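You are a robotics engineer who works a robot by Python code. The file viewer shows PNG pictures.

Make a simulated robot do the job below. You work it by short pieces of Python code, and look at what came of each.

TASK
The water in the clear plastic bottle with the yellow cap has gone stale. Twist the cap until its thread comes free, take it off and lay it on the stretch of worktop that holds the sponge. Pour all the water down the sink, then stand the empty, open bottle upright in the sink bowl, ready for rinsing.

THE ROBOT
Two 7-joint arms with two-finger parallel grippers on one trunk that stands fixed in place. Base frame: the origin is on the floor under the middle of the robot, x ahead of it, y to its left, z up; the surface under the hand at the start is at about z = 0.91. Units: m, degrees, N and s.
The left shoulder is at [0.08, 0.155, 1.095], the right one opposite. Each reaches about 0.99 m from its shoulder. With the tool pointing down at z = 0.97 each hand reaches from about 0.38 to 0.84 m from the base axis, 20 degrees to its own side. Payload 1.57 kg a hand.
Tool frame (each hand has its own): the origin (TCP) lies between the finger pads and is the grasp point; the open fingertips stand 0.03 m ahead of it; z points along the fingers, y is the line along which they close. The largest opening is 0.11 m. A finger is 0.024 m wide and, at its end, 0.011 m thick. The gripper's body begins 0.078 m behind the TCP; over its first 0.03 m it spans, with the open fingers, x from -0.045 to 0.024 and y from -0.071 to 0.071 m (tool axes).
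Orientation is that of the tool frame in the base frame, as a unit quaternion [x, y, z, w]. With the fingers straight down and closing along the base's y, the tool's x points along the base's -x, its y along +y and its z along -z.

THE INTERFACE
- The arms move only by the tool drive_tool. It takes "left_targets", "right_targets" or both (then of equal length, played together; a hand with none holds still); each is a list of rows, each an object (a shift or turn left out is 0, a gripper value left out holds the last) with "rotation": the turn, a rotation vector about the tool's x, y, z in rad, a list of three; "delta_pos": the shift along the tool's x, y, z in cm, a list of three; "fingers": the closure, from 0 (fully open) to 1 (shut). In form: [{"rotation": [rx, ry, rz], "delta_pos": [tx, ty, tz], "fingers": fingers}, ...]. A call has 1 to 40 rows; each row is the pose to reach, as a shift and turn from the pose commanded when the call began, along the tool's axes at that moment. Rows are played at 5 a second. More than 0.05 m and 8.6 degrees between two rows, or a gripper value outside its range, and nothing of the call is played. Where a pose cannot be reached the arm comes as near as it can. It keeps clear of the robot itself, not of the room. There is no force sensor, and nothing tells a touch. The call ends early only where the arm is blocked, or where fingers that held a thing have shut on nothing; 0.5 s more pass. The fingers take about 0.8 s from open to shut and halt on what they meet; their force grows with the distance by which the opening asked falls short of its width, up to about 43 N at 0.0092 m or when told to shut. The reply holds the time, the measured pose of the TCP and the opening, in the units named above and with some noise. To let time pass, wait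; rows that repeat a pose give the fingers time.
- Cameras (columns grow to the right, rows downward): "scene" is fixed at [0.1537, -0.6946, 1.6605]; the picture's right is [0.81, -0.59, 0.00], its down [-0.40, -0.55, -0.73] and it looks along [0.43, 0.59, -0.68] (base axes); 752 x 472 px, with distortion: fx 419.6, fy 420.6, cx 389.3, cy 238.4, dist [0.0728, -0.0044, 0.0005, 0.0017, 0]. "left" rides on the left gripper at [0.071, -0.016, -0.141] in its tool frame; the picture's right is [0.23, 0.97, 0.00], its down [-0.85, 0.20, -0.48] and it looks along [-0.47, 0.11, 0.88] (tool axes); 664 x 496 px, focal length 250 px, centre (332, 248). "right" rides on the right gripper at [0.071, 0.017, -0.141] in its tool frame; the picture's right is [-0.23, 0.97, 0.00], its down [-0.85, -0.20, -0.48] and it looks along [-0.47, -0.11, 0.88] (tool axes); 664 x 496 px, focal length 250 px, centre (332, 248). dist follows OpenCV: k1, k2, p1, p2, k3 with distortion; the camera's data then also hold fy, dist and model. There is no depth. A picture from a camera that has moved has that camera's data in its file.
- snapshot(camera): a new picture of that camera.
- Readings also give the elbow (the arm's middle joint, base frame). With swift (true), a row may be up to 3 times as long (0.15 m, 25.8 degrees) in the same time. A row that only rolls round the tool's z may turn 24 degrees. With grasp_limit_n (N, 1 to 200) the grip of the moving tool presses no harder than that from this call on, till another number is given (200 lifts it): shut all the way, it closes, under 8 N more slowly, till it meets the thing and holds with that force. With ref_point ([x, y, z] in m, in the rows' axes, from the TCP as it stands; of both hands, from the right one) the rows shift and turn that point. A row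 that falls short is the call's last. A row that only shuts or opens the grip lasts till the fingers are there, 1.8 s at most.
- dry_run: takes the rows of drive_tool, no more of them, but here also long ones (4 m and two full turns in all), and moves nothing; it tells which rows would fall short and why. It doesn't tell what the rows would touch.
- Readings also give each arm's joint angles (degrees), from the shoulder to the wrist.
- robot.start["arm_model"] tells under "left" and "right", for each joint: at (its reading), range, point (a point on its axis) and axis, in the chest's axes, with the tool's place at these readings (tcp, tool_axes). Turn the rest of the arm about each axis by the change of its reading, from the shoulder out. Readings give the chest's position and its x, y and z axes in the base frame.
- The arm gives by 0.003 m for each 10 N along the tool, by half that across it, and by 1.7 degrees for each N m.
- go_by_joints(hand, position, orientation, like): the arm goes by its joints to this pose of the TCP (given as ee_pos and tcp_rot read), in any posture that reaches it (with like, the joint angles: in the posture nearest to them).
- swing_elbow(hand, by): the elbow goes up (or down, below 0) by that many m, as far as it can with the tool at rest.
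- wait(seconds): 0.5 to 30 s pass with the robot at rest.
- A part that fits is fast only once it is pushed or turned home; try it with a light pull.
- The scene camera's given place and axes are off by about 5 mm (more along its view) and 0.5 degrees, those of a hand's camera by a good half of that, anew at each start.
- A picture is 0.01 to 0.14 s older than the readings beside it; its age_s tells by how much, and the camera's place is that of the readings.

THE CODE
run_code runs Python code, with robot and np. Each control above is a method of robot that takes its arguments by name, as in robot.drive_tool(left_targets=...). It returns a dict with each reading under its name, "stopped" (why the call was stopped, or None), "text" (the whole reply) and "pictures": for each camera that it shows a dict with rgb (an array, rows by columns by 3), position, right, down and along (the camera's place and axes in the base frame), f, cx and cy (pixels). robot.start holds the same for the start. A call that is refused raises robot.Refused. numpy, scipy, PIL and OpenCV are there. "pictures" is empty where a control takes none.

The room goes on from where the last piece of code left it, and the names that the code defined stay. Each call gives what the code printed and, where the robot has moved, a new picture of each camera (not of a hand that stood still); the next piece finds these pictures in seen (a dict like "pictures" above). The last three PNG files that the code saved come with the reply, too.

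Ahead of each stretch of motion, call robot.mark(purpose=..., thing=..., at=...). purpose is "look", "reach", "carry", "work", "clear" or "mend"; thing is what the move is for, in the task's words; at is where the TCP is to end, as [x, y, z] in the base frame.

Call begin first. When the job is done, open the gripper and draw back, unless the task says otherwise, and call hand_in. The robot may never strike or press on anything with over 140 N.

Request:
begin()

```text
The code runs in /workdir/runs/start0.
t: 0.0
left_ee_pos: [0.4934, 0.14, 1.344]
left_tcp_rot: [0.0, 1.0, 0.0, 0.0]
left_gripper_width: 0.1102
left_joint angles: [-9.8, 6.8, 3.5, 72.7, -9.6, 102.3, 11.3]
left_elbow: [0.1623, 0.2, 1.4802]
right_ee_pos: [0.4711, -0.201, 1.2855]
right_tcp_rot: [0.001, 1.0, 0.0, -0.001]
right_gripper_width: 0.1098
right_joint angles: [-5.8, 0.4, -2.6, 88.7, -9.1, 91.4, 3.1]
right_elbow: [0.1203, -0.2152, 1.4816]
chest position: [0.0822, -0.0011, 1.0942]
chest axes: [[1.0, -0.0004, -0.0025], [0.0004, 1.0, 0.0001], [0.0025, -0.0001, 1.0]]
at 0 s; pictures: scene, right, left
```

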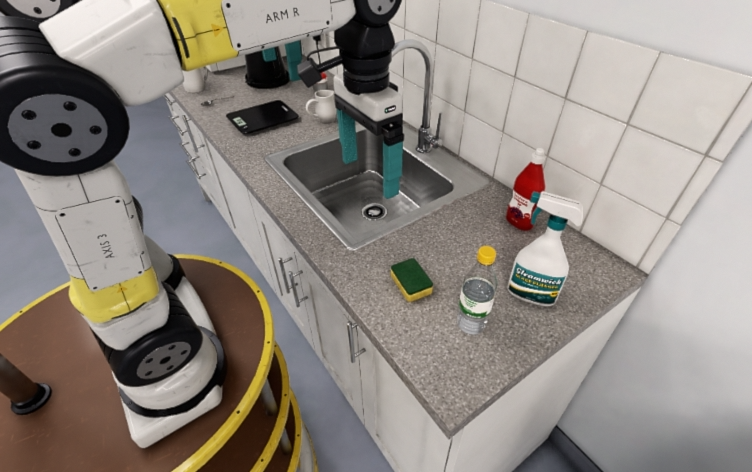

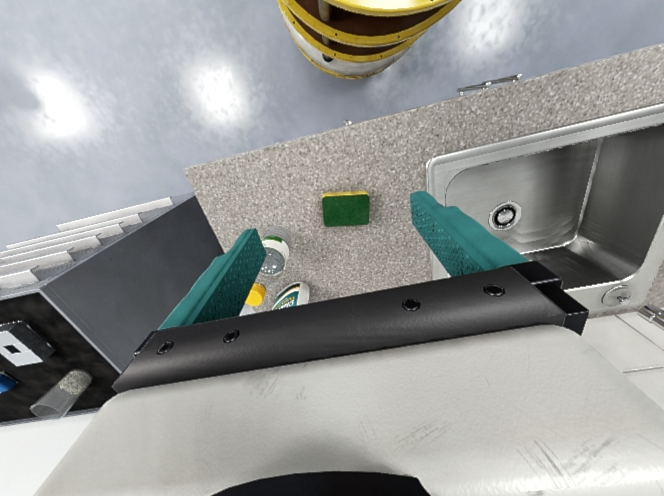

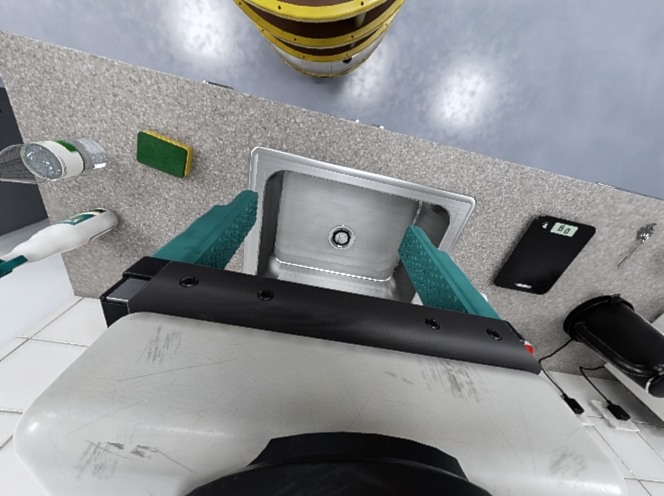

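```python
import json, cv2
from PIL import Image
s=robot.start
print(s.keys())
for k,v in s.items():
    if k not in('pictures','text'): print(k,v)
for c,p in s['pictures'].items():
    print(c,{k:v for k,v in p.items() if k!='rgb'})
def save(name,rgb,box=None,k=3):
    im=Image.fromarray(rgb)
    if box: im=im.crop(box)
    im=im.resize((int(im.width*k),int(im.height*k)),Image.LANCZOS); im.save(name)
P=s['pictures']
save('a.png',P['scene']['rgb'],(370,130,660,360),4)
save('b.png',P['scene']['rgb'],(220,20,520,270),4)
save('c.png',P['left']['rgb'],(0,100,260,300),4)
```

```text
dict_keys(['stopped', 'text', 't', 'left_ee_pos', 'left_tcp_rot', 'left_gripper_width', 'left_joint angles', 'left_elbow', 'right_ee_pos', 'right_tcp_rot', 'right_gripper_width', 'right_joint angles', 'right_elbow', 'chest position', 'chest axes', 'pictures', 'arm_model'])
stopped None
t 0.0
left_ee_pos [0.4934, 0.14, 1.344]
left_tcp_rot [0.0, 1.0, 0.0, 0.0]
left_gripper_width 0.1102
left_joint angles [-9.8, 6.8, 3.5, 72.7, -9.6, 102.3, 11.3]
left_elbow [0.1623, 0.2, 1.4802]
right_ee_pos [0.4711, -0.201, 1.2855]
right_tcp_rot [0.001, 1.0, 0.0, -0.001]
right_gripper_width 0.1098
right_joint angles [-5.8, 0.4, -2.6, 88.7, -9.1, 91.4, 3.1]
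right_elbow [0.1203, -0.2152, 1.4816]
chest position [0.0822, -0.0011, 1.0942]
chest axes [[1.0, -0.0004, -0.0025], [0.0004, 1.0, 0.0001], [0.0025, -0.0001, 1.0]]
arm_model {'left': {'at': [-9.77, 6.83, 3.46, 72.74, -9.57, 102.3, 11.29], 'range': [[-129.0, 129.0], [-84.0, 118.0], [-147.0, 147.0], [2.0, 147.0], [-164.0, 164.0], [-115.0, 115.0], [-172.0, 172.0]], 'point': [[-0.0024, 0.1312, -0.1478], [-0.0027, 0.1551, 0.0003], [0.0108, 0.1714, 0.116], [0.0795, 0.2, 0.3831], [0.1792, 0.1865, 0.4443], [0.4056, 0.1412, 0.4956], [0.4059, 0.1412, 0.4256]], 'axis': [[-0.0025, 0.1594, 0.9872], [0.1702, 0.9729, -0.1567], [-0.1147, -0.1384, -0.9837], [0.2289, 0.9599, -0.1617], [-0.9572, 0.1917, -0.2169], [0.1963, 0.9806, 0.0006], [-0.004, 0.0002, 1.0]], 'slides': [False, False, False, False, False, False, False], 'tcp': [0.4066, 0.1412, 0.2526], 'tool_axes': [[-1.0, 0.0004, -0.004], [0.0004, 1.0, -0.0002], [0.004, -0.0002, -1.0]]}, 'right': {'at': [-5.83, 0.39, -2.57, 88.66, -9.14, 91.37, 3.08], 'range': [[-129.0, 129.0], [-84.0, 118.0], [-147.0, 147.0], [2.0, 147.0], [-164.0, 164.0], [-115.0, 115.0], [-172.0, 172.0]], 'point': [[-0.0024, -0.131, -0.1477], [-0.0027, -0.1549, 0.0003], [-0.0022, -0.1735, 0.1165], [0.0374, -0.2148, 0.3878], [0.1478, -0.215, 0.4289], [0.3838, -0.2024, 0.4355], [0.3841, -0.2024, 0.3655]], 'axis': [[0.0025, 0.1592, -0.9872], [-0.1019, 0.9821, 0.1581], [0.0043, -0.1585, 0.9873], [-0.0572, 0.9857, 0.1585], [0.9982, 0.0535, 0.0279], [-0.0535, 0.9986, -0.0004], [0.0041, -0.0001, -1.0]], 'slides': [False, False, False, False, False, False, False], 'tcp': [0.3848, -0.2024, 0.1925], 'tool_axes': [[-1.0, 0.0003, -0.0041], [0.0003, 1.0, -0.0001], [0.0041, -0.0001, -1.0]]}}
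scene {'position': array([ 0.1537, -0.6946,  1.6605]), 'right': array([ 0.8086, -0.5883,  0.    ]), 'down': array([-0.402 , -0.5526, -0.7301]), 'along': array([ 0.4295,  0.5904, -0.6834]), 'f': 419.6, 'cx': 389.3, 'cy': 238.4, 'fy': 420.6, 'dist': array([ 0.0728, -0.0044,  0.0005,  0.0017,  0.    ]), 'model': 'radial', 'age_s': 0.043}
right {'position': array([ 0.4016, -0.1851,  1.4259]), 'right': array([0.2269, 0.9739, 0.0016]), 'down': array([ 0.8553, -0.2   ,  0.4779]), 'along': array([ 0.4658, -0.1071, -0.8784]), 'f': 250.3, 'cx': 332.0, 'cy': 248.0, 'age_s': 0.019}
left {'position': array([0.422 , 0.1244, 1.4854]), 'right': array([-0.2264,  0.974 ,  0.0013]), 'down': array([0.856 , 0.1984, 0.4774]), 'along': array([ 0.4648,  0.1092, -0.8787]), 'f': 250.3, 'cx': 332.0, 'cy': 248.0, 'age_s': 0.025}
at 0 s; pictures: a.png, b.png, c.png
```

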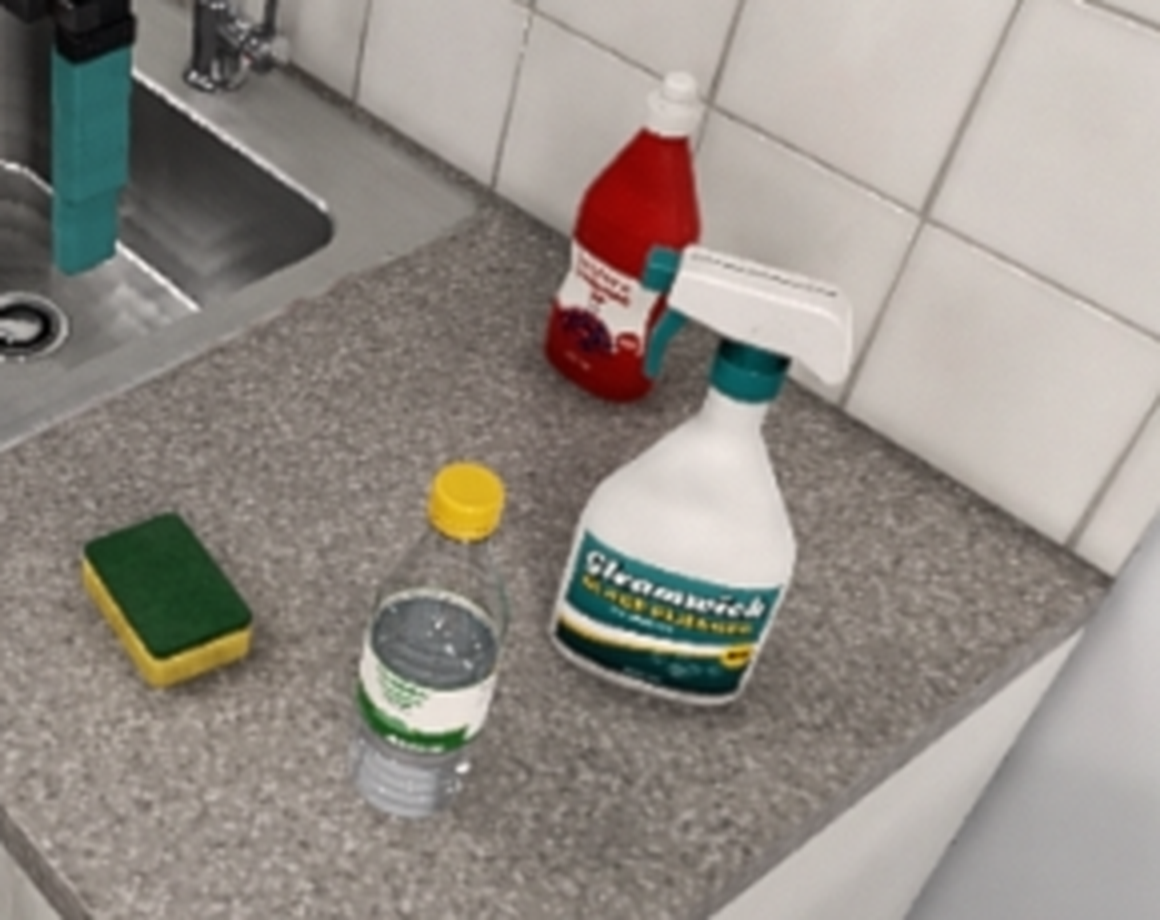

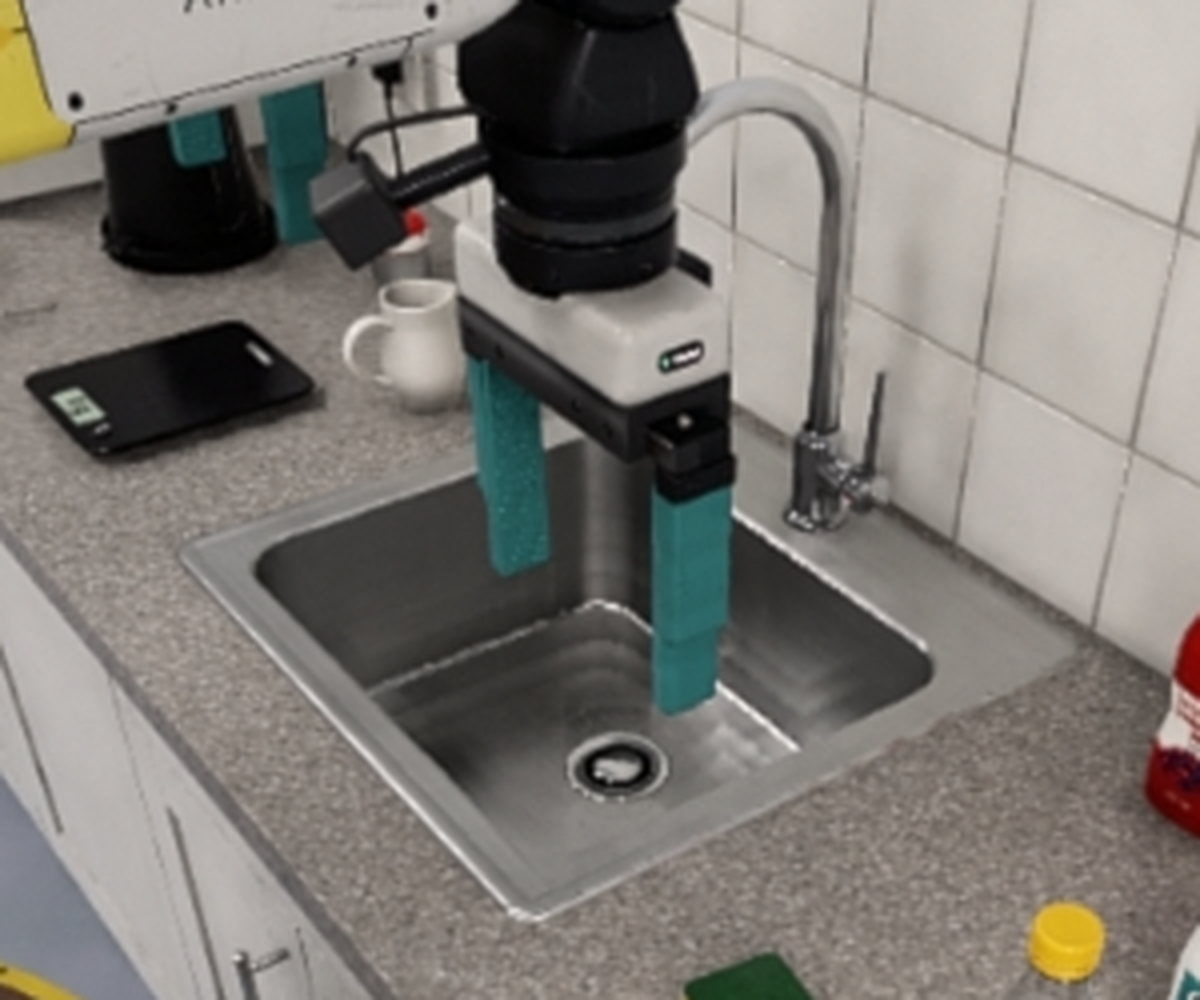

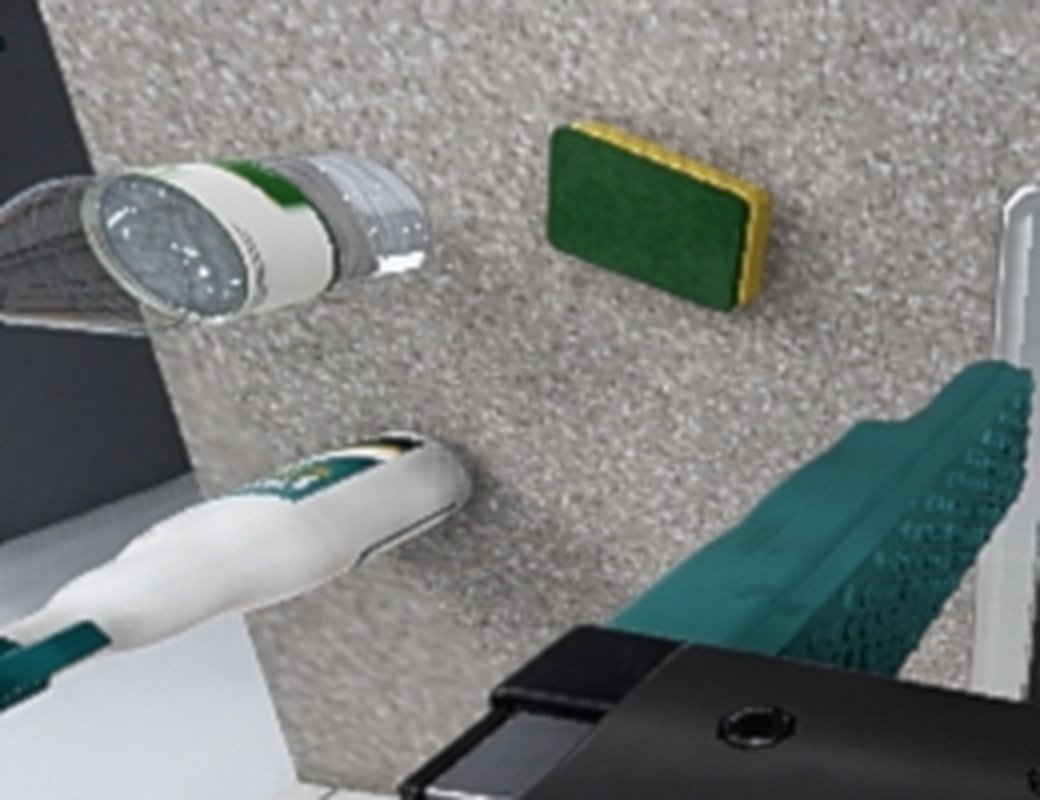

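```python
from scipy.spatial.transform import Rotation as Ro, Slerp
np.set_printoptions(precision=4,suppress=True)
def ray(p,u,v):
    if 'dist' in p:
        K=np.array([[p['f'],0,p['cx']],[0,p['fy'],p['cy']],[0,0,1]])
        x,y=cv2.undistortPoints(np.array([[[u,v]]],float),K,np.array(p['dist']))[0,0]
    else: x,y=(u-p['cx'])/p['f'],(v-p['cy'])/p['f']
    d=x*np.array(p['right'])+y*np.array(p['down'])+np.array(p['along'])
    return np.array(p['position']),d/np.linalg.norm(d)
def atz(p,u,v,z):
    o,d=ray(p,u,v); return o+d*(z-o[2])/d[2]
def tri(*obs):
    A=np.zeros((3,3));b=np.zeros(3);rs=[ray(*o) for o in obs]
    for o,d in rs:
        M=np.eye(3)-np.outer(d,d);A+=M;b+=M@o
    X=np.linalg.solve(A,b)
    return X,[round(float(np.linalg.norm(np.cross(X-o,d))),4) for o,d in rs]
def proj(p,X):
    X=np.atleast_2d(X)-p['position']
    c=np.stack([X@p['right'],X@p['down'],X@p['along']],1)
    if 'dist' in p:
        K=np.array([[p['f'],0,p['cx']],[0,p['fy'],p['cy']],[0,0,1]])
        return cv2.projectPoints(c,np.zeros(3),np.zeros(3),K,np.array(p['dist']))[0][:,0]
    return np.stack([p['cx']+p['f']*c[:,0]/c[:,2],p['cy']+p['f']*c[:,1]/c[:,2]],1)
save('a.png',P['right']['rgb'],(220,170,400,330),6)
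save('b.png',P['right']['rgb'],(400,80,664,330),4)
save('c.png',P['left']['rgb'],(230,130,500,320),4)
```

```text
at 0 s; pictures: a.png, b.png, c.png
```

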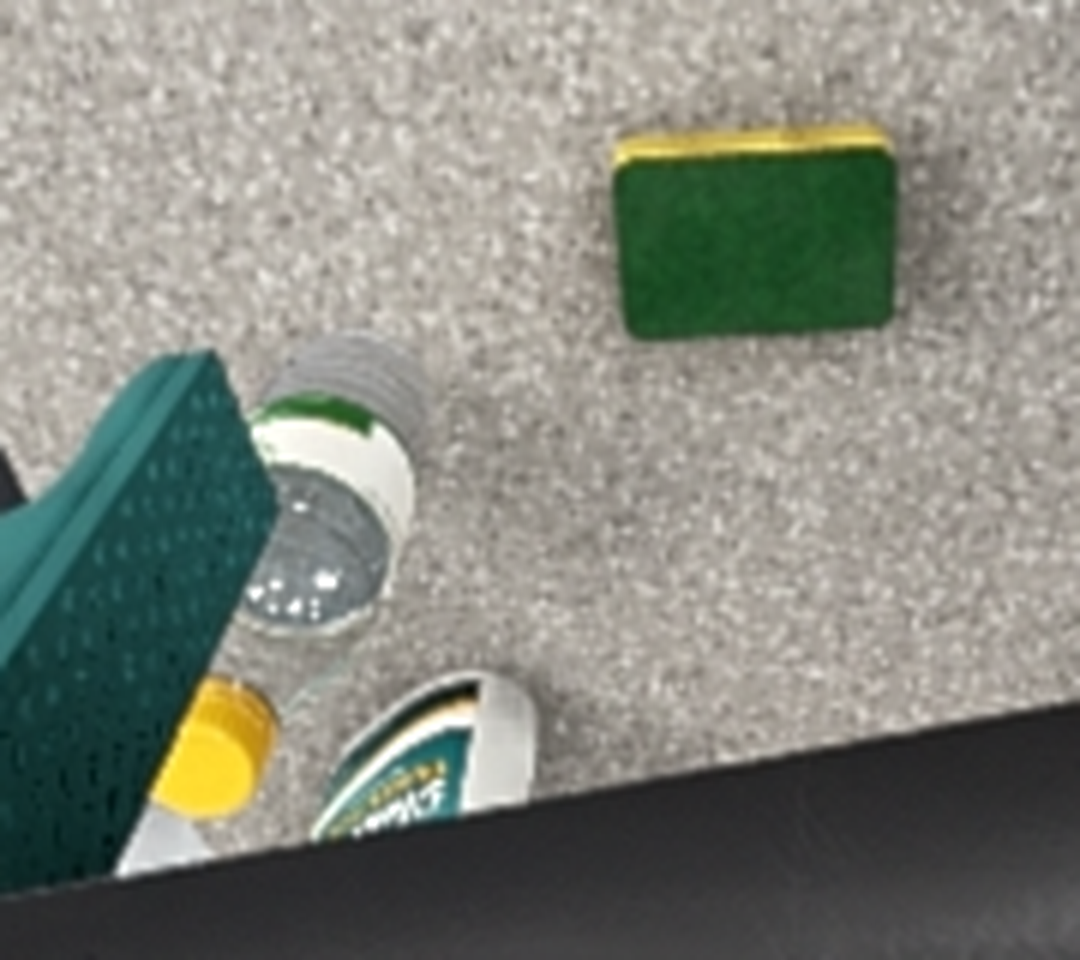

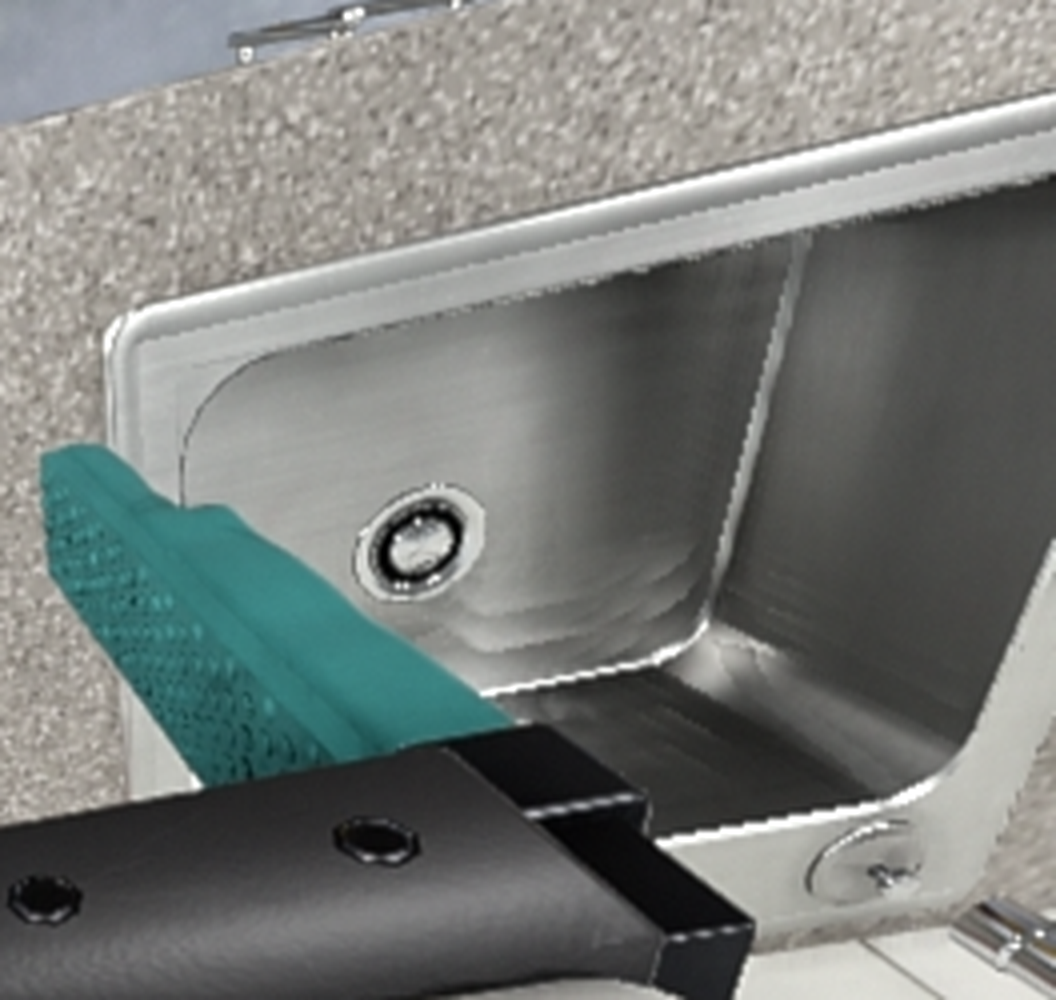

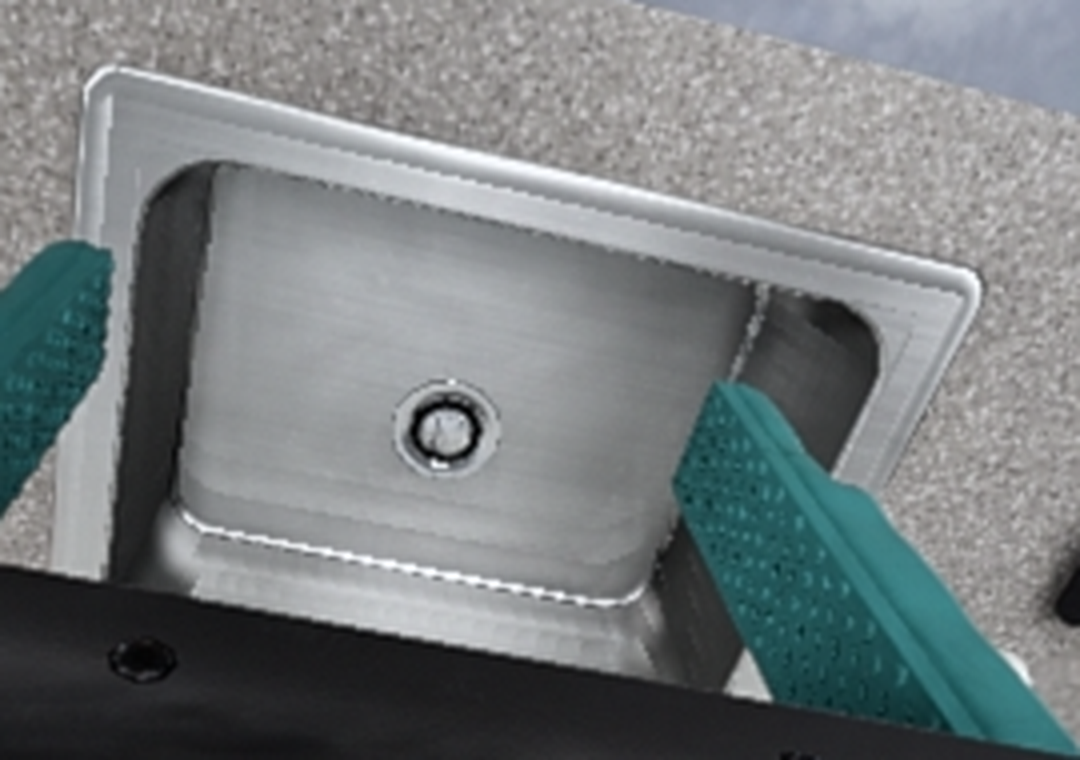

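```python
S,Lc,Rc=P['scene'],P['left'],P['right']
print('cap top',tri((S,370+468/4,130+486/4),(Rc,220+203/6,170+770/6)))
print('drain',tri((S,220+617/4,20+767/4),(Rc,400+420/4,80+543/4),(Lc,230+446/4,130+429/4)))
print('sponge top',tri((S,370+168/4,130+583/4),(Rc,220+755/6,170+243/6),(Lc,648/4,100+217/4)))
print('water',tri((S,370+432/4,130+643/4),(Rc,220+308/6,170+545/6),(Lc,172/4,100+243/4)))
print('sink corner near right',tri((S,220+527/4,20+920/4),(Rc,400+113/4,80+318/4),(Lc,230+93/4,130+70/4)))
print('sink corner near left',tri((S,220+182/4,20+550/4),(Lc,230+980/4,130+275/4)))
print('counter corner',tri((S,448,438),(Rc,185,167)))
z=0.91
for n,(u,v) in dict(bot=(370+405/4,130+775/4),spray1=(370+555/4,130+650/4),spray2=(370+740/4,130+700/4),red=(370+605/4,130+385/4),cc=(648,275),tap=(220+815/4,20+520/4),sinkfr=(220+1085/4,20+640/4),inFR=(220+935/4,20+665/4),inNL=(220+255/4,20+570/4),jug=(220+430/4,20+400/4)).items(): print(n,atz(S,u,v,z))
for n,(u,v) in dict(a=(150,160),b=(885,310),c=(110,580),d=(730,690),e=(500,222)).items(): print(n,atz(Lc,230+u/4,130+v/4,z))
for n,(u,v) in dict(a=(175,515),b=(640,605),c=(212,180),d=(762,290),e=(400,570)).items(): print('floor',n,atz(Lc,230+u/4,130+v/4,0.73))
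for n,(u,v) in dict(a=(660,840),b=(880,800),c=(1040,560),d=(500,305),e=(182,480),f=(865,865)).items(): print(n,atz(Rc,400+u/4,80+v/4,z))
```

```text
cap top (array([ 0.6192, -0.3598,  1.1209]), [0.0027, 0.0027])
drain (array([0.7694, 0.2395, 0.7441]), [0.0033, 0.0052, 0.002])
sponge top (array([ 0.5788, -0.1994,  0.9362]), [0.0018, 0.0039, 0.0025])
water (array([ 0.6161, -0.3593,  1.0145]), [0.0033, 0.006, 0.0038])
sink corner near right (array([ 0.5245, -0.0223,  0.9104]), [0.0024, 0.0035, 0.0021])
sink corner near left (array([0.5201, 0.4893, 0.919 ]), [0.0008, 0.0008])
counter corner (array([ 0.4262, -0.5046,  0.8843]), [0.0049, 0.0049])
bot [ 0.6103 -0.3648  0.91  ]
spray1 [ 0.7398 -0.3526  0.91  ]
spray2 [ 0.7951 -0.4355  0.91  ]
red [ 0.939  -0.2155  0.91  ]
cc [ 1.0401 -0.5019  0.91  ]
tap [0.9739 0.2363 0.91  ]
sinkfr [ 1.0298 -0.0187  0.91  ]
inFR [0.9166 0.0249 0.91  ]
inNL [0.5603 0.4423 0.91  ]
jug [0.817  0.6073 0.91  ]
a [0.5655 0.0104 0.91  ]
b [0.5536 0.4503 0.91  ]
c [0.8562 0.0136 0.91  ]
d [0.8518 0.4704 0.91  ]
e [0.5548 0.2104 0.91  ]
floor a [0.9097 0.0285 0.73  ]
floor b [0.9096 0.4592 0.73  ]
floor c [0.6145 0.021  0.73  ]
floor d [0.6014 0.4512 0.73  ]
floor e [0.9217 0.2341 0.73  ]
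a [0.9329 0.3109 0.91  ]
b [0.9306 0.4399 0.91  ]
c [0.772 0.476 0.91 ]
d [0.562  0.1665 0.91  ]
e [0.617  0.0134 0.91  ]
f [0.9858 0.4465 0.91  ]
at 0 s; pictures: none, as the robot has not moved
```

```python
def overlay(name,p,curves,box,k):
    im=Image.fromarray(p['rgb']).crop(box); im=np.array(im.resize((im.width*k,im.height*k),Image.LANCZOS))
    for C,col in curves:
        uv=(proj(p,C)+0.5-np.array(box[:2]))*k
        cv2.polylines(im,[np.round(uv*16).astype(np.int32)],False,col,1,cv2.LINE_AA,4)
    Image.fromarray(im).save(name)
def circ(x,y,z,r):
    a=np.linspace(0,2*np.pi,60); return np.stack([x+r*np.cos(a),y+r*np.sin(a),z+0*a],1)
bx,by=0.617,-0.360
cv=[(circ(bx,by,z,r),(255,0,0)) for z,r in[(0.91,0.03),(0.97,0.03),(1.02,0.03),(1.105,0.015),(1.12,0.015)]]
overlay('a.png',S,cv,(440,235,520,345),9)
overlay('b.png',Lc,cv,(0,120,130,200),8)
def aty(p,u,v,y):
    o,d=ray(p,u,v); return o+d*(y-o[1])/d[1]
print('tap',aty(S,407.5,42.5,0.236),aty(S,220+690/4,20+130/4,0.236),aty(S,220+835/4,20+220/4,0.236))
print('spray neck',aty(S,370+750/4,130+365/4,-0.385),'top',aty(S,370+765/4,130+270/4,-0.385))
def toolR(az,pitch,roll=0):
    a,p=np.radians([az,pitch])
    z=np.array([np.cos(a)*np.cos(p),np.sin(a)*np.cos(p),-np.sin(p)]); y=np.array([-np.sin(a),np.cos(a),0]); x=np.cross(y,z)
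    return Ro.from_matrix(np.stack([x,y,z],1))*Ro.from_rotvec([0,0,np.radians(roll)])
cmd={h:(np.array(s[h+'_ee_pos']),Ro.from_quat(s[h+'_tcp_rot'])) for h in('left','right')}
def rows(h,poses):
    p0,R0=cmd[h]; out=[]
    for q in poses:
        r={'delta_pos':(R0.inv().apply(np.array(q[0])-p0)*100).tolist(),'rotation':(R0.inv()*q[1]).as_rotvec().tolist()}
        if len(q)>2 and q[2] is not None: r['fingers']=float(q[2])
        out.append(r)
    return out
Rg=toolR(-55,30); G=np.array([bx,by,0.998])
r=robot.dry_run(left_targets=rows('left',[(G-0.11*Rg.apply([0,0,1]),Rg),(G,Rg)]))
print(r)
r=robot.dry_run(right_targets=rows('right',[([0.55,-0.28,1.26],toolR(-90,90)),([bx,by,1.2],toolR(-175,90)),([bx,by,1.13],toolR(-175,90))]+[([bx,by,1.13],toolR(a,90)) for a in(-90,0,90,130,140,150,160,170)]))
print(r)
```

```text
tap [0.8902 0.236  1.2648] [0.8407 0.236  1.25  ] [0.9733 0.236  1.1594]
spray neck [ 0.7775 -0.385   1.1277] top [ 0.76   -0.385   1.1926]
{'stopped': None, 'text': 'every row is in reach', 'every row is in reach': '', 'pictures': {}}
{'stopped': None, 'text': 'every row is in reach', 'every row is in reach': '', 'pictures': {}}
at 0 s; pictures: scene, a.png, b.png
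```

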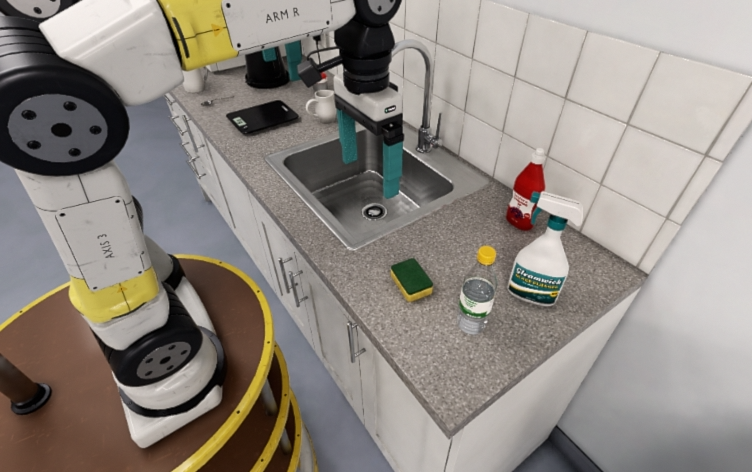

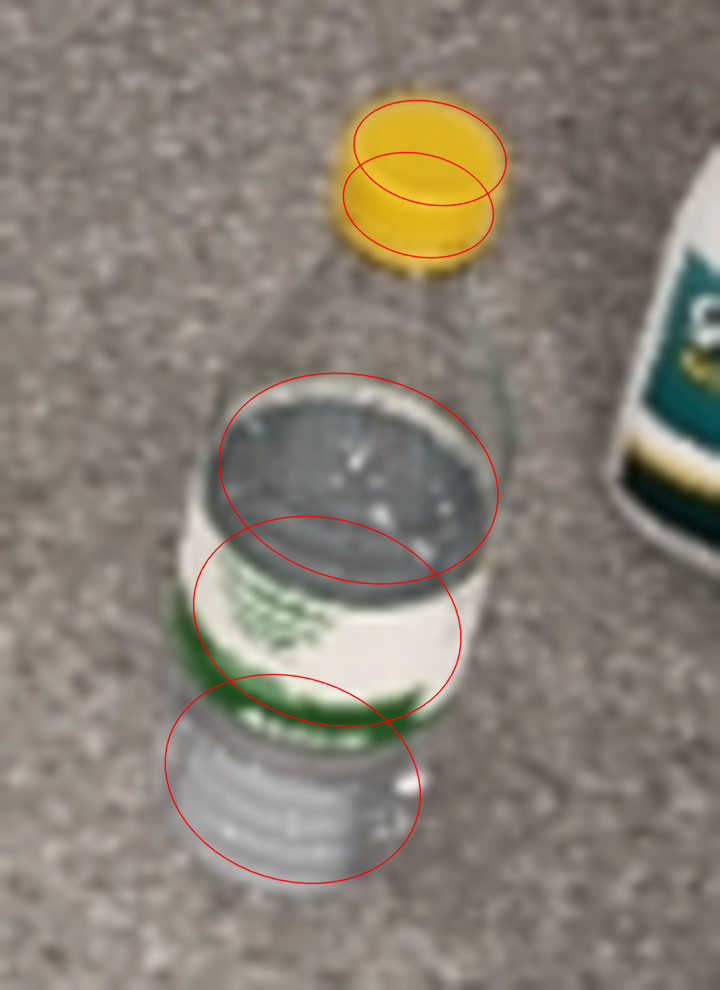

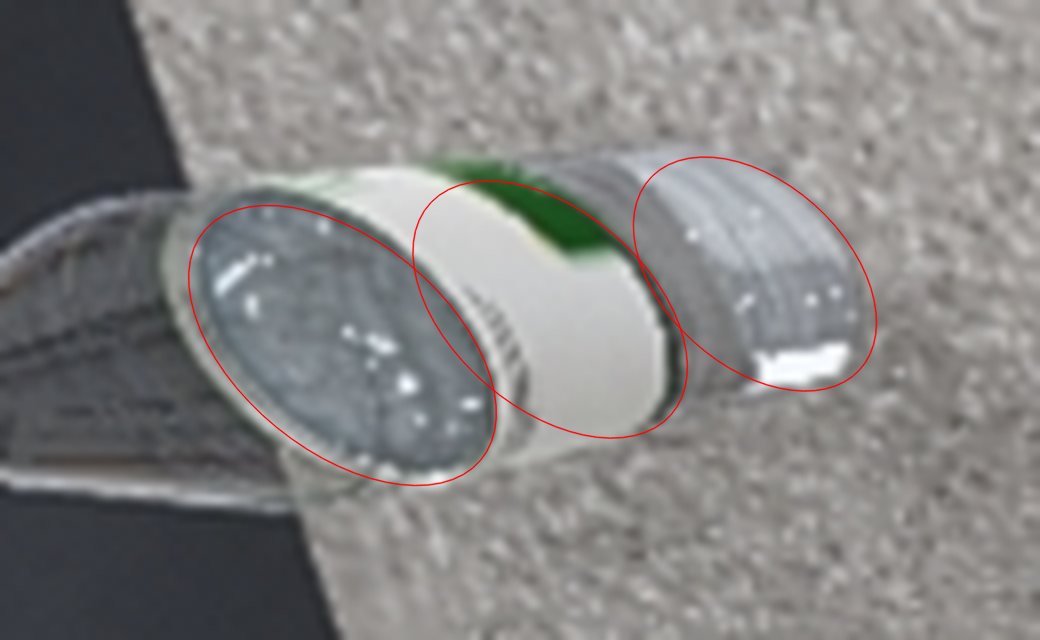

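```python
AM=s['arm_model']; CP=np.array(s['chest position']); CA=np.array(s['chest axes']).T
def fk(h,q):
    m=AM[h]; R=np.eye(3); t=np.zeros(3); pts=[];axs=[]
    for i in range(7):
        p=np.array(m['point'][i]);a=np.array(m['axis'][i]);a/=np.linalg.norm(a)
        pts.append(CP+CA@(R@p+t));axs.append(CA@R@a)
        Ri=Ro.from_rotvec(a*np.radians(q[i]-m['at'][i])).as_matrix()
        t=t+R@(p-Ri@p);R=R@Ri
    return CP+CA@(R@np.array(m['tcp'])+t),Ro.from_matrix(CA@R@np.array(m['tool_axes']).T),np.array(pts),np.array(axs)
def ik(h,q,p,Rt):
    q=np.array(q,float);lim=np.array(AM[h]['range'])
    for _ in range(60):
        x,R,pts,ax=fk(h,q);e=np.r_[p-x,0.3*(Rt*R.inv()).as_rotvec()]
        if np.linalg.norm(e)<1e-4:break
        J=np.vstack([np.cross(ax,x-pts).T,0.3*ax.T])
        q=np.clip(q+np.degrees(J.T@np.linalg.solve(J@J.T+1e-4*np.eye(6),e)),lim[:,0],lim[:,1])
    return q,np.linalg.norm(e)
def sim(h,q,way):
    p0,R0=cmd[h]
    for w in way:
        sl=Slerp([0,1],Ro.concatenate([R0,w[1]]))
        for t in np.linspace(0,1,15)[1:]: q,e=ik(h,q,p0+(np.array(w[0])-p0)*t,sl(t))
        p0,R0=np.array(w[0]),w[1]; pts=fk(h,q)[2]
        print(np.round(p0,3),np.round(q),round(e,3),'elb',np.round(pts[3],2),'wr',np.round(pts[5],2))
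    return q
b=np.array([-np.cos(np.radians(30)),0,-0.5])
G=np.array([0.615,by,1.008])
for sg in(1,-1):
    way=[(G-0.11*Rg.apply([0,0,1]),Rg),(G,Rg),([0.68,0.15,1.05],toolR(-50,25)),([0.68,0.15,1.0],toolR(-50,15,sg*80)),([0.70,0.12,1.02],toolR(-50,5,sg*150)),([0.68,0.15,1.0],toolR(-50,15,sg*80)),([0.74,0.12,1.0],toolR(-60,30)),([0.74,0.12,0.843],toolR(-60,30))]
    print(sg,robot.dry_run(left_targets=rows('left',way))['text'])
    sim('left',s['left_joint angles'],way)
sim('right',s['right_joint angles'],[([0.55,-0.28,1.26],toolR(-90,90)),([bx,by,1.2],toolR(-175,90)),([bx,by,1.13],toolR(-175,90))]+[([bx,by,1.13],toolR(a,90)) for a in(-90,0,90,130,170)])
```

```text
1 every row is in reach
[ 0.56  -0.282  1.063] [-20.  32.  22. 117. -10. -18. -14.] 0.0 elb [0.3  0.11 1.42] wr [ 0.44 -0.11  1.18]
[ 0.615 -0.36   1.008] [-28.  47.  17.  99.  -7. -17. -17.] 0.0 elb [0.35 0.04 1.36] wr [ 0.49 -0.19  1.13]
[0.68 0.15 1.05] [ 70.  75.  91. 110. -62.  29. -23.] 0.0 elb [0.25 0.51 1.14] wr [0.54 0.32 1.15]
[0.68 0.15 1.  ] [  72.   98.   96.  111.  -78.   32. -106.] 0.0 elb [0.23 0.5  0.99] wr [0.53 0.33 1.06]
[0.7  0.12 1.02] [  65.  117.  110.  109.  -89.   41. -172.] 0.026 elb [0.26 0.43 0.88] wr [0.54 0.31 1.04]
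[0.68 0.15 1.  ] [  69.  113.  109.  111.  -89.   49. -103.] 0.0 elb [0.24 0.46 0.9 ] wr [0.53 0.33 1.06]
[0.74 0.12 1.  ] [ 54. 100. 109.  91. -79.  61. -31.] 0.0 elb [0.34 0.43 0.99] wr [0.63 0.3  1.12]
[0.74  0.12  0.843] [ 57. 113. 101.  87. -84.  55. -44.] 0.0 elb [0.31 0.41 0.9 ] wr [0.63 0.3  0.96]
-1 every row is in reach
[ 0.56  -0.282  1.063] [-20.  32.  22. 117. -10. -18. -14.] 0.0 elb [0.3  0.11 1.42] wr [ 0.44 -0.11  1.18]
[ 0.615 -0.36   1.008] [-28.  47.  17.  99.  -7. -17. -17.] 0.0 elb [0.35 0.04 1.36] wr [ 0.49 -0.19  1.13]
[0.68 0.15 1.05] [ 70.  75.  91. 110. -62.  29. -23.] 0.0 elb [0.25 0.51 1.14] wr [0.54 0.32 1.15]
[0.68 0.15 1.  ] [ 72.  78.  80. 111. -35.  13.  23.] 0.0 elb [0.24 0.52 1.11] wr [0.53 0.33 1.06]
[0.7  0.12 1.02] [ 68.  84.  80. 109.  -2.   9.  58.] 0.0 elb [0.26 0.5  1.08] wr [0.54 0.31 1.04]
[0.68 0.15 1.  ] [ 72.  78.  80. 111. -35.  13.  23.] 0.0 elb [0.24 0.52 1.11] wr [0.53 0.33 1.06]
[0.74 0.12 1.  ] [ 57.  85.  92.  91. -60.  45. -39.] 0.0 elb [0.33 0.46 1.08] wr [0.63 0.3  1.12]
[0.74  0.12  0.843] [ 58.  99.  84.  87. -65.  40. -50.] 0.0 elb [0.32 0.45 0.98] wr [0.63 0.3  0.96]
[ 0.55 -0.28  1.26] [ -3.  14. -13.  75.  -6.  90.  80.] 0.0 elb [ 0.21 -0.22  1.46] wr [ 0.55 -0.28  1.5 ]
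[ 0.617 -0.36   1.2  ] [ -1.  28. -28.  63.   4.  88. 151.] 0.0 elb [ 0.3  -0.22  1.42] wr [ 0.62 -0.36  1.44]
[ 0.617 -0.36   1.13 ] [ -1.  29. -28.  74.   5.  77. 151.] 0.0 elb [ 0.3  -0.22  1.42] wr [ 0.62 -0.36  1.37]
[ 0.617 -0.36   1.13 ] [  9.  27. -11.  74.  -4.  77.  72.] 0.0 elb [ 0.29 -0.25  1.42] wr [ 0.62 -0.36  1.37]
[ 0.617 -0.36   1.13 ] [ 20.  27.   6.  74. -12.  77. -12.] 0.0 elb [ 0.28 -0.28  1.41] wr [ 0.62 -0.36  1.37]
[ 0.617 -0.36   1.13 ] [ 31.  28.  23.  74. -20.  79. -97.] 0.0 elb [ 0.27 -0.31  1.4 ] wr [ 0.62 -0.36  1.37]
[ 0.617 -0.36   1.13 ] [  36.   29.   31.   74.  -24.   80. -134.] 0.0 elb [ 0.27 -0.32  1.4 ] wr [ 0.62 -0.36  1.37]
[ 0.617 -0.36   1.13 ] [  40.   31.   39.   74.  -28.   81. -171.] 0.0 elb [ 0.27 -0.33  1.39] wr [ 0.62 -0.36  1.37]
at 0 s; pictures: scene
```

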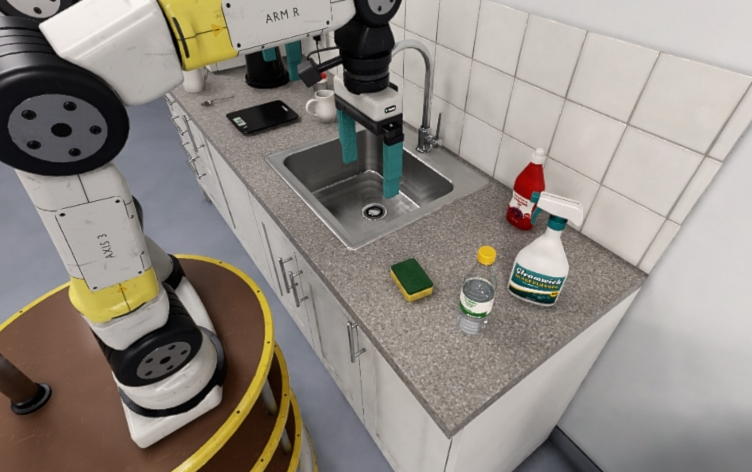

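```python
def prof(n,ramp=0.25):
    t=(np.arange(n)+0.5)/n; v=np.minimum(1,np.minimum(t,1-t)/ramp); return np.cumsum(v)/v.sum()
def line(a,b,n,f=None,ramp=0.25):
    sl=Slerp([0,1],Ro.concatenate([a[1],b[1]]))
    return [(np.array(a[0])+(np.array(b[0])-a[0])*t,sl(min(t,1)),f) for t in prof(n,ramp)]
last={}
def show(r):
    print('t',r['t'],'stopped',r['stopped'])
    for h in('left','right'):
        if h+'_ee_pos' in r:
            print(h,r[h+'_ee_pos'],'err',np.array(r[h+'_ee_pos'])-cmd[h][0],'rot err',np.round(np.degrees((Ro.from_quat(r[h+'_tcp_rot'])*cmd[h][1].inv()).as_rotvec()),2),'w',r[h+'_gripper_width'],r[h+'_joint angles'],r[h+'_elbow'])
def drive(left=None,right=None,**kw):
    a={}
    if left: a['left_targets']=rows('left',left)
    if right: a['right_targets']=rows('right',right)
    r=robot.drive_tool(**a,**kw)
    if left: cmd['left']=(np.array(left[-1][0]),left[-1][1])
    if right: cmd['right']=(np.array(right[-1][0]),right[-1][1])
    last.update(r); show(r)
    if r['stopped']: print(r['text'])
    return r
n=27
pre=G-0.10*Rg.apply([0,0,1])
Lp=line(cmd['left'],(pre,Rg),n,0,0.2)
Rp=line(cmd['right'],([0.616,by,1.19],toolR(-175,90)),n,None,0.2)
Rp=[(p,R,0.42 if i>12 else 0) for i,(p,R,_) in enumerate(Rp)]
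d=robot.dry_run(left_targets=rows('left',Lp),right_targets=rows('right',Rp)); print(d['text'])
if d['text']=='every row is in reach':
    robot.mark(purpose='reach',thing='clear plastic bottle (left hand) and its yellow cap (right hand)',at=pre.tolist())
    r=drive(Lp,Rp); print(r['text'])
```

```text
every row is in reach
t 6.7 stopped None
left [0.5629, -0.288, 1.0607] err [-0.0024  0.0011  0.0027] rot err [-0.03 -0.05 -0.01] w 0.1102 [-23.6, 32.2, 18.0, 116.4, -12.0, -19.0, -10.4] [0.2948, 0.1009, 1.4212]
right [0.6146, -0.3604, 1.1902] err [-0.0014 -0.0004  0.0002] rot err [ 0.35 -0.1   0.04] w 0.0636 [-1.3, 27.1, -28.1, 66.0, 4.2, 85.8, 151.1] [0.2894, -0.2194, 1.4212]
t: 6.7
left_ee_pos: [0.5629, -0.288, 1.0607]
left_tcp_rot: [0.4, 0.768, -0.231, 0.444]
left_gripper_width: 0.1102
left_joint angles: [-23.6, 32.2, 18.0, 116.4, -12.0, -19.0, -10.4]
left_elbow: [0.2948, 0.1009, 1.4212]
right_ee_pos: [0.6146, -0.3604, 1.1902]
right_tcp_rot: [0.999, 0.044, 0.001, -0.003]
right_gripper_width: 0.0636
right_joint angles: [-1.3, 27.1, -28.1, 66.0, 4.2, 85.8, 151.1]
right_elbow: [0.2894, -0.2194, 1.4212]
left joints allow a turn about the tool's z of: [230.0, -320.0]
right joints allow a turn about the tool's z of: [40.0, -350.0]
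chest position: [0.0826, -0.0018, 1.0947]
chest axes: [[1.0, 0.0, -0.0032], [0.0, 1.0, 0.001], [0.0032, -0.001, 1.0]]
at 7 s; pictures: scene, right, left
```

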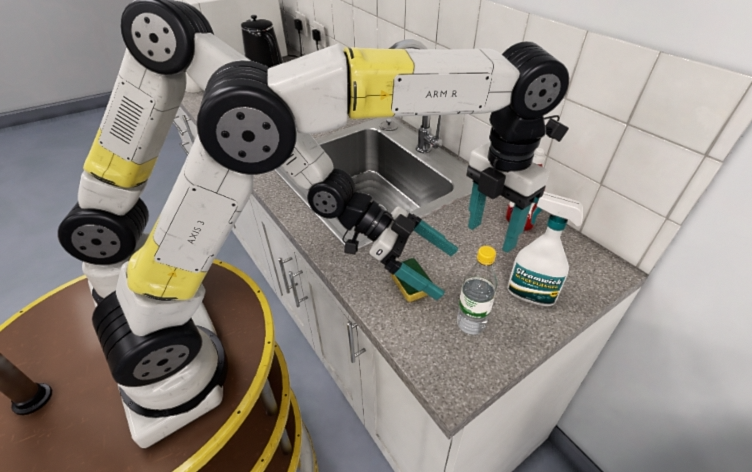

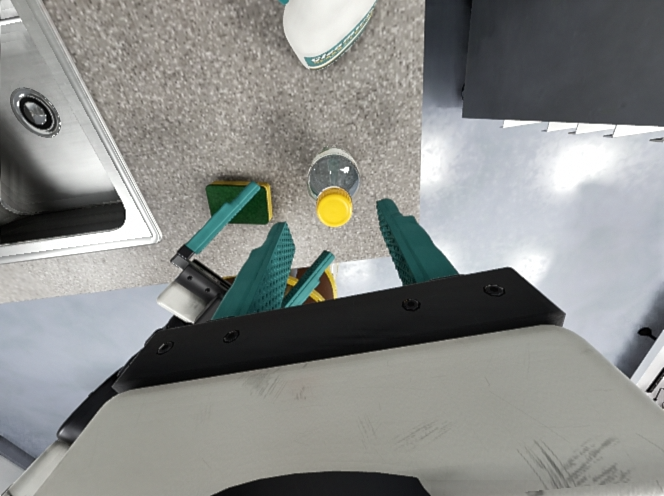

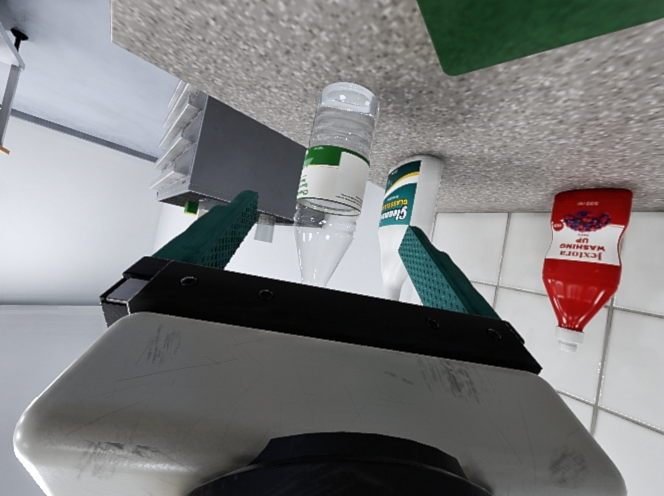

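```python
P1=dict(seen)
cv=[(circ(0.615,by,z,r),(255,0,0)) for z,r in[(0.91,0.03),(0.968,0.032),(1.02,0.032),(1.103,0.0165),(1.12,0.0165)]]
overlay('a.png',P1['right'],cv,(290,135,380,240),9)
overlay('b.png',P1['left'],cv,(270,70,400,300),5)
save('c.png',P1['right']['rgb'],(305,175,365,235),14)
```

```text
at 7 s; pictures: a.png, b.png, c.png
```

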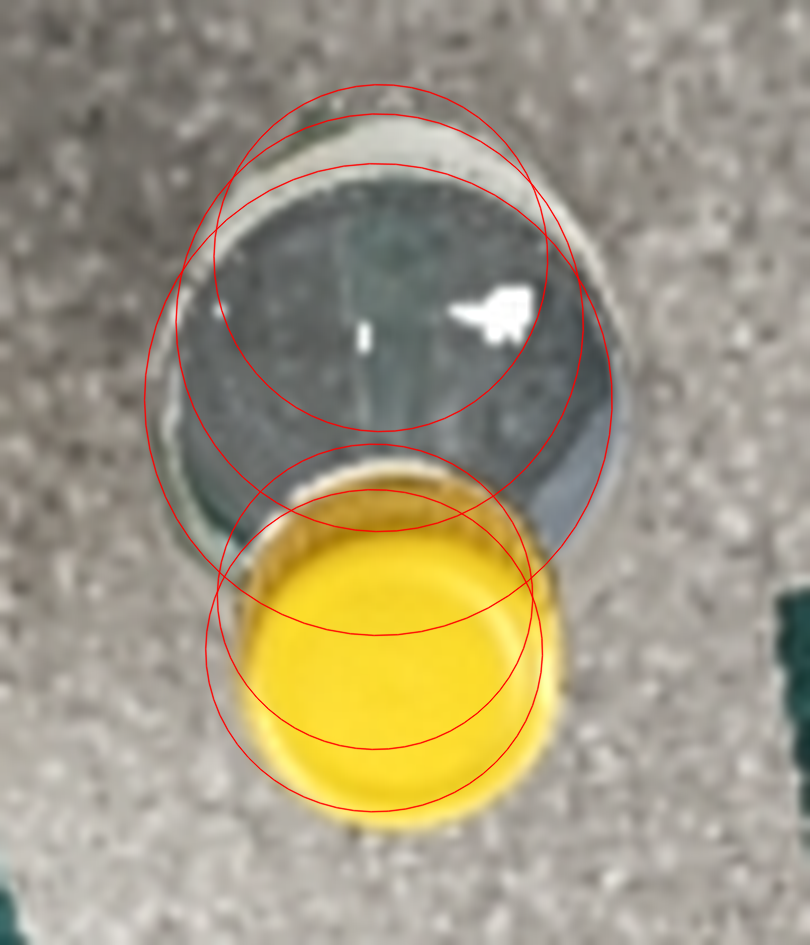

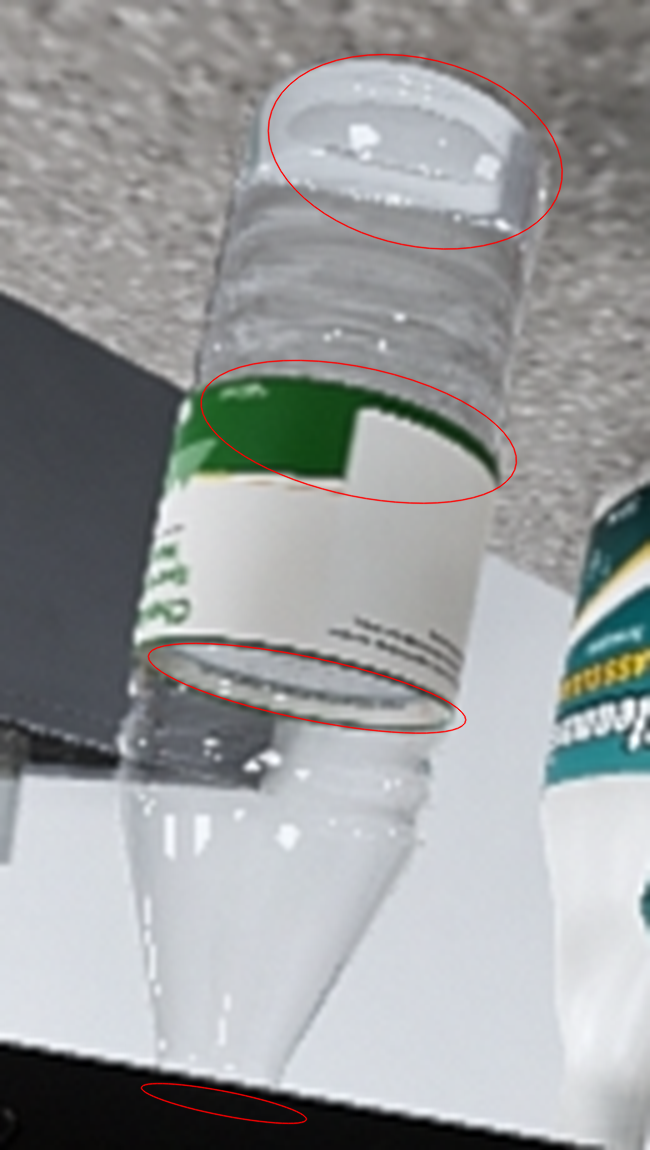

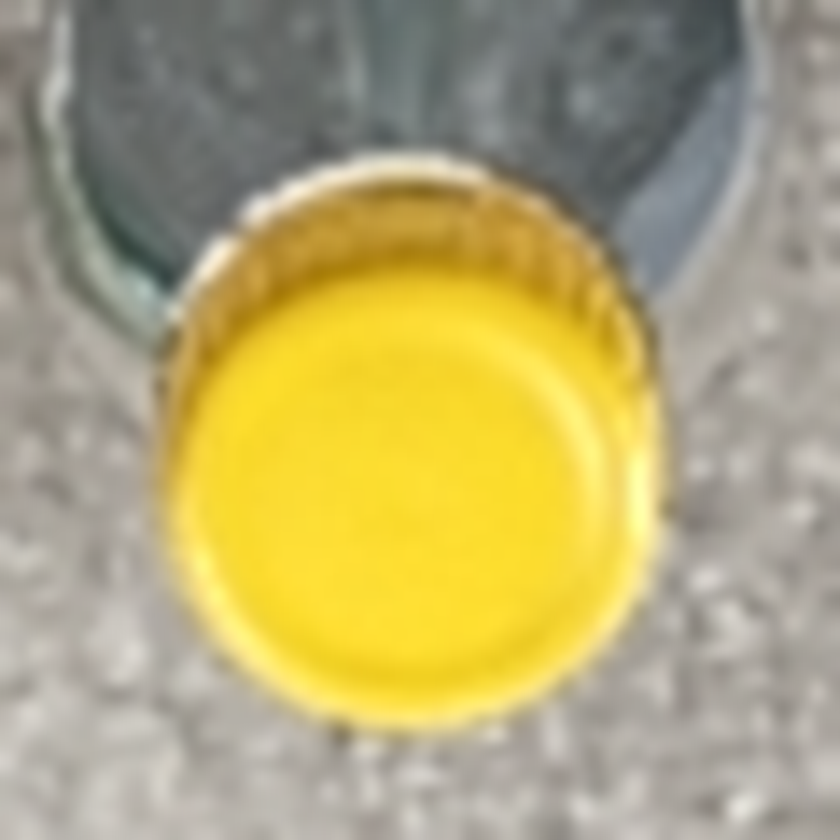

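```python
capR=(P1['right'],305+410/14,175+500/14)
print(tri(capR,(S,370+468/4-.5,130+486/4-.5),(Rc,220+203/6,170+770/6)))
print(tri(capR,(Rc,220+203/6,170+770/6)))
print('label top',tri((P1['left'],270+295/5,70+684/5),(P1['right'],290+392/9,135+405/9)))
def fingc(h,r=None):
    r=r or last
    p=np.array(r[h+'_ee_pos']);R=Ro.from_quat(r[h+'_tcp_rot']);w=r[h+'_gripper_width']/2
    return [(p+R.apply([[.012,sg*w,-.02],[.012,sg*w,.03],[-.012,sg*w,.03],[-.012,sg*w,-.02]]),(255,0,0)) for sg in(1,-1)]
overlay('a.png',P1['right'],fingc('right')+fingc('left'),(200,165,450,310),5)
overlay('b.png',P1['left'],fingc('left'),(190,170,470,310),4)
overlay('c.png',P1['scene'],fingc('right')+fingc('left'),(390,170,550,320),6)
```

```text
(array([ 0.6153, -0.3605,  1.125 ]), [0.0029, 0.0023, 0.0043])
(array([ 0.6162, -0.36  ,  1.1279]), [0.0032, 0.0032])
label top (array([ 0.6146, -0.3625,  1.019 ]), [0.0, 0.0])
at 7 s; pictures: a.png, b.png, c.png
```

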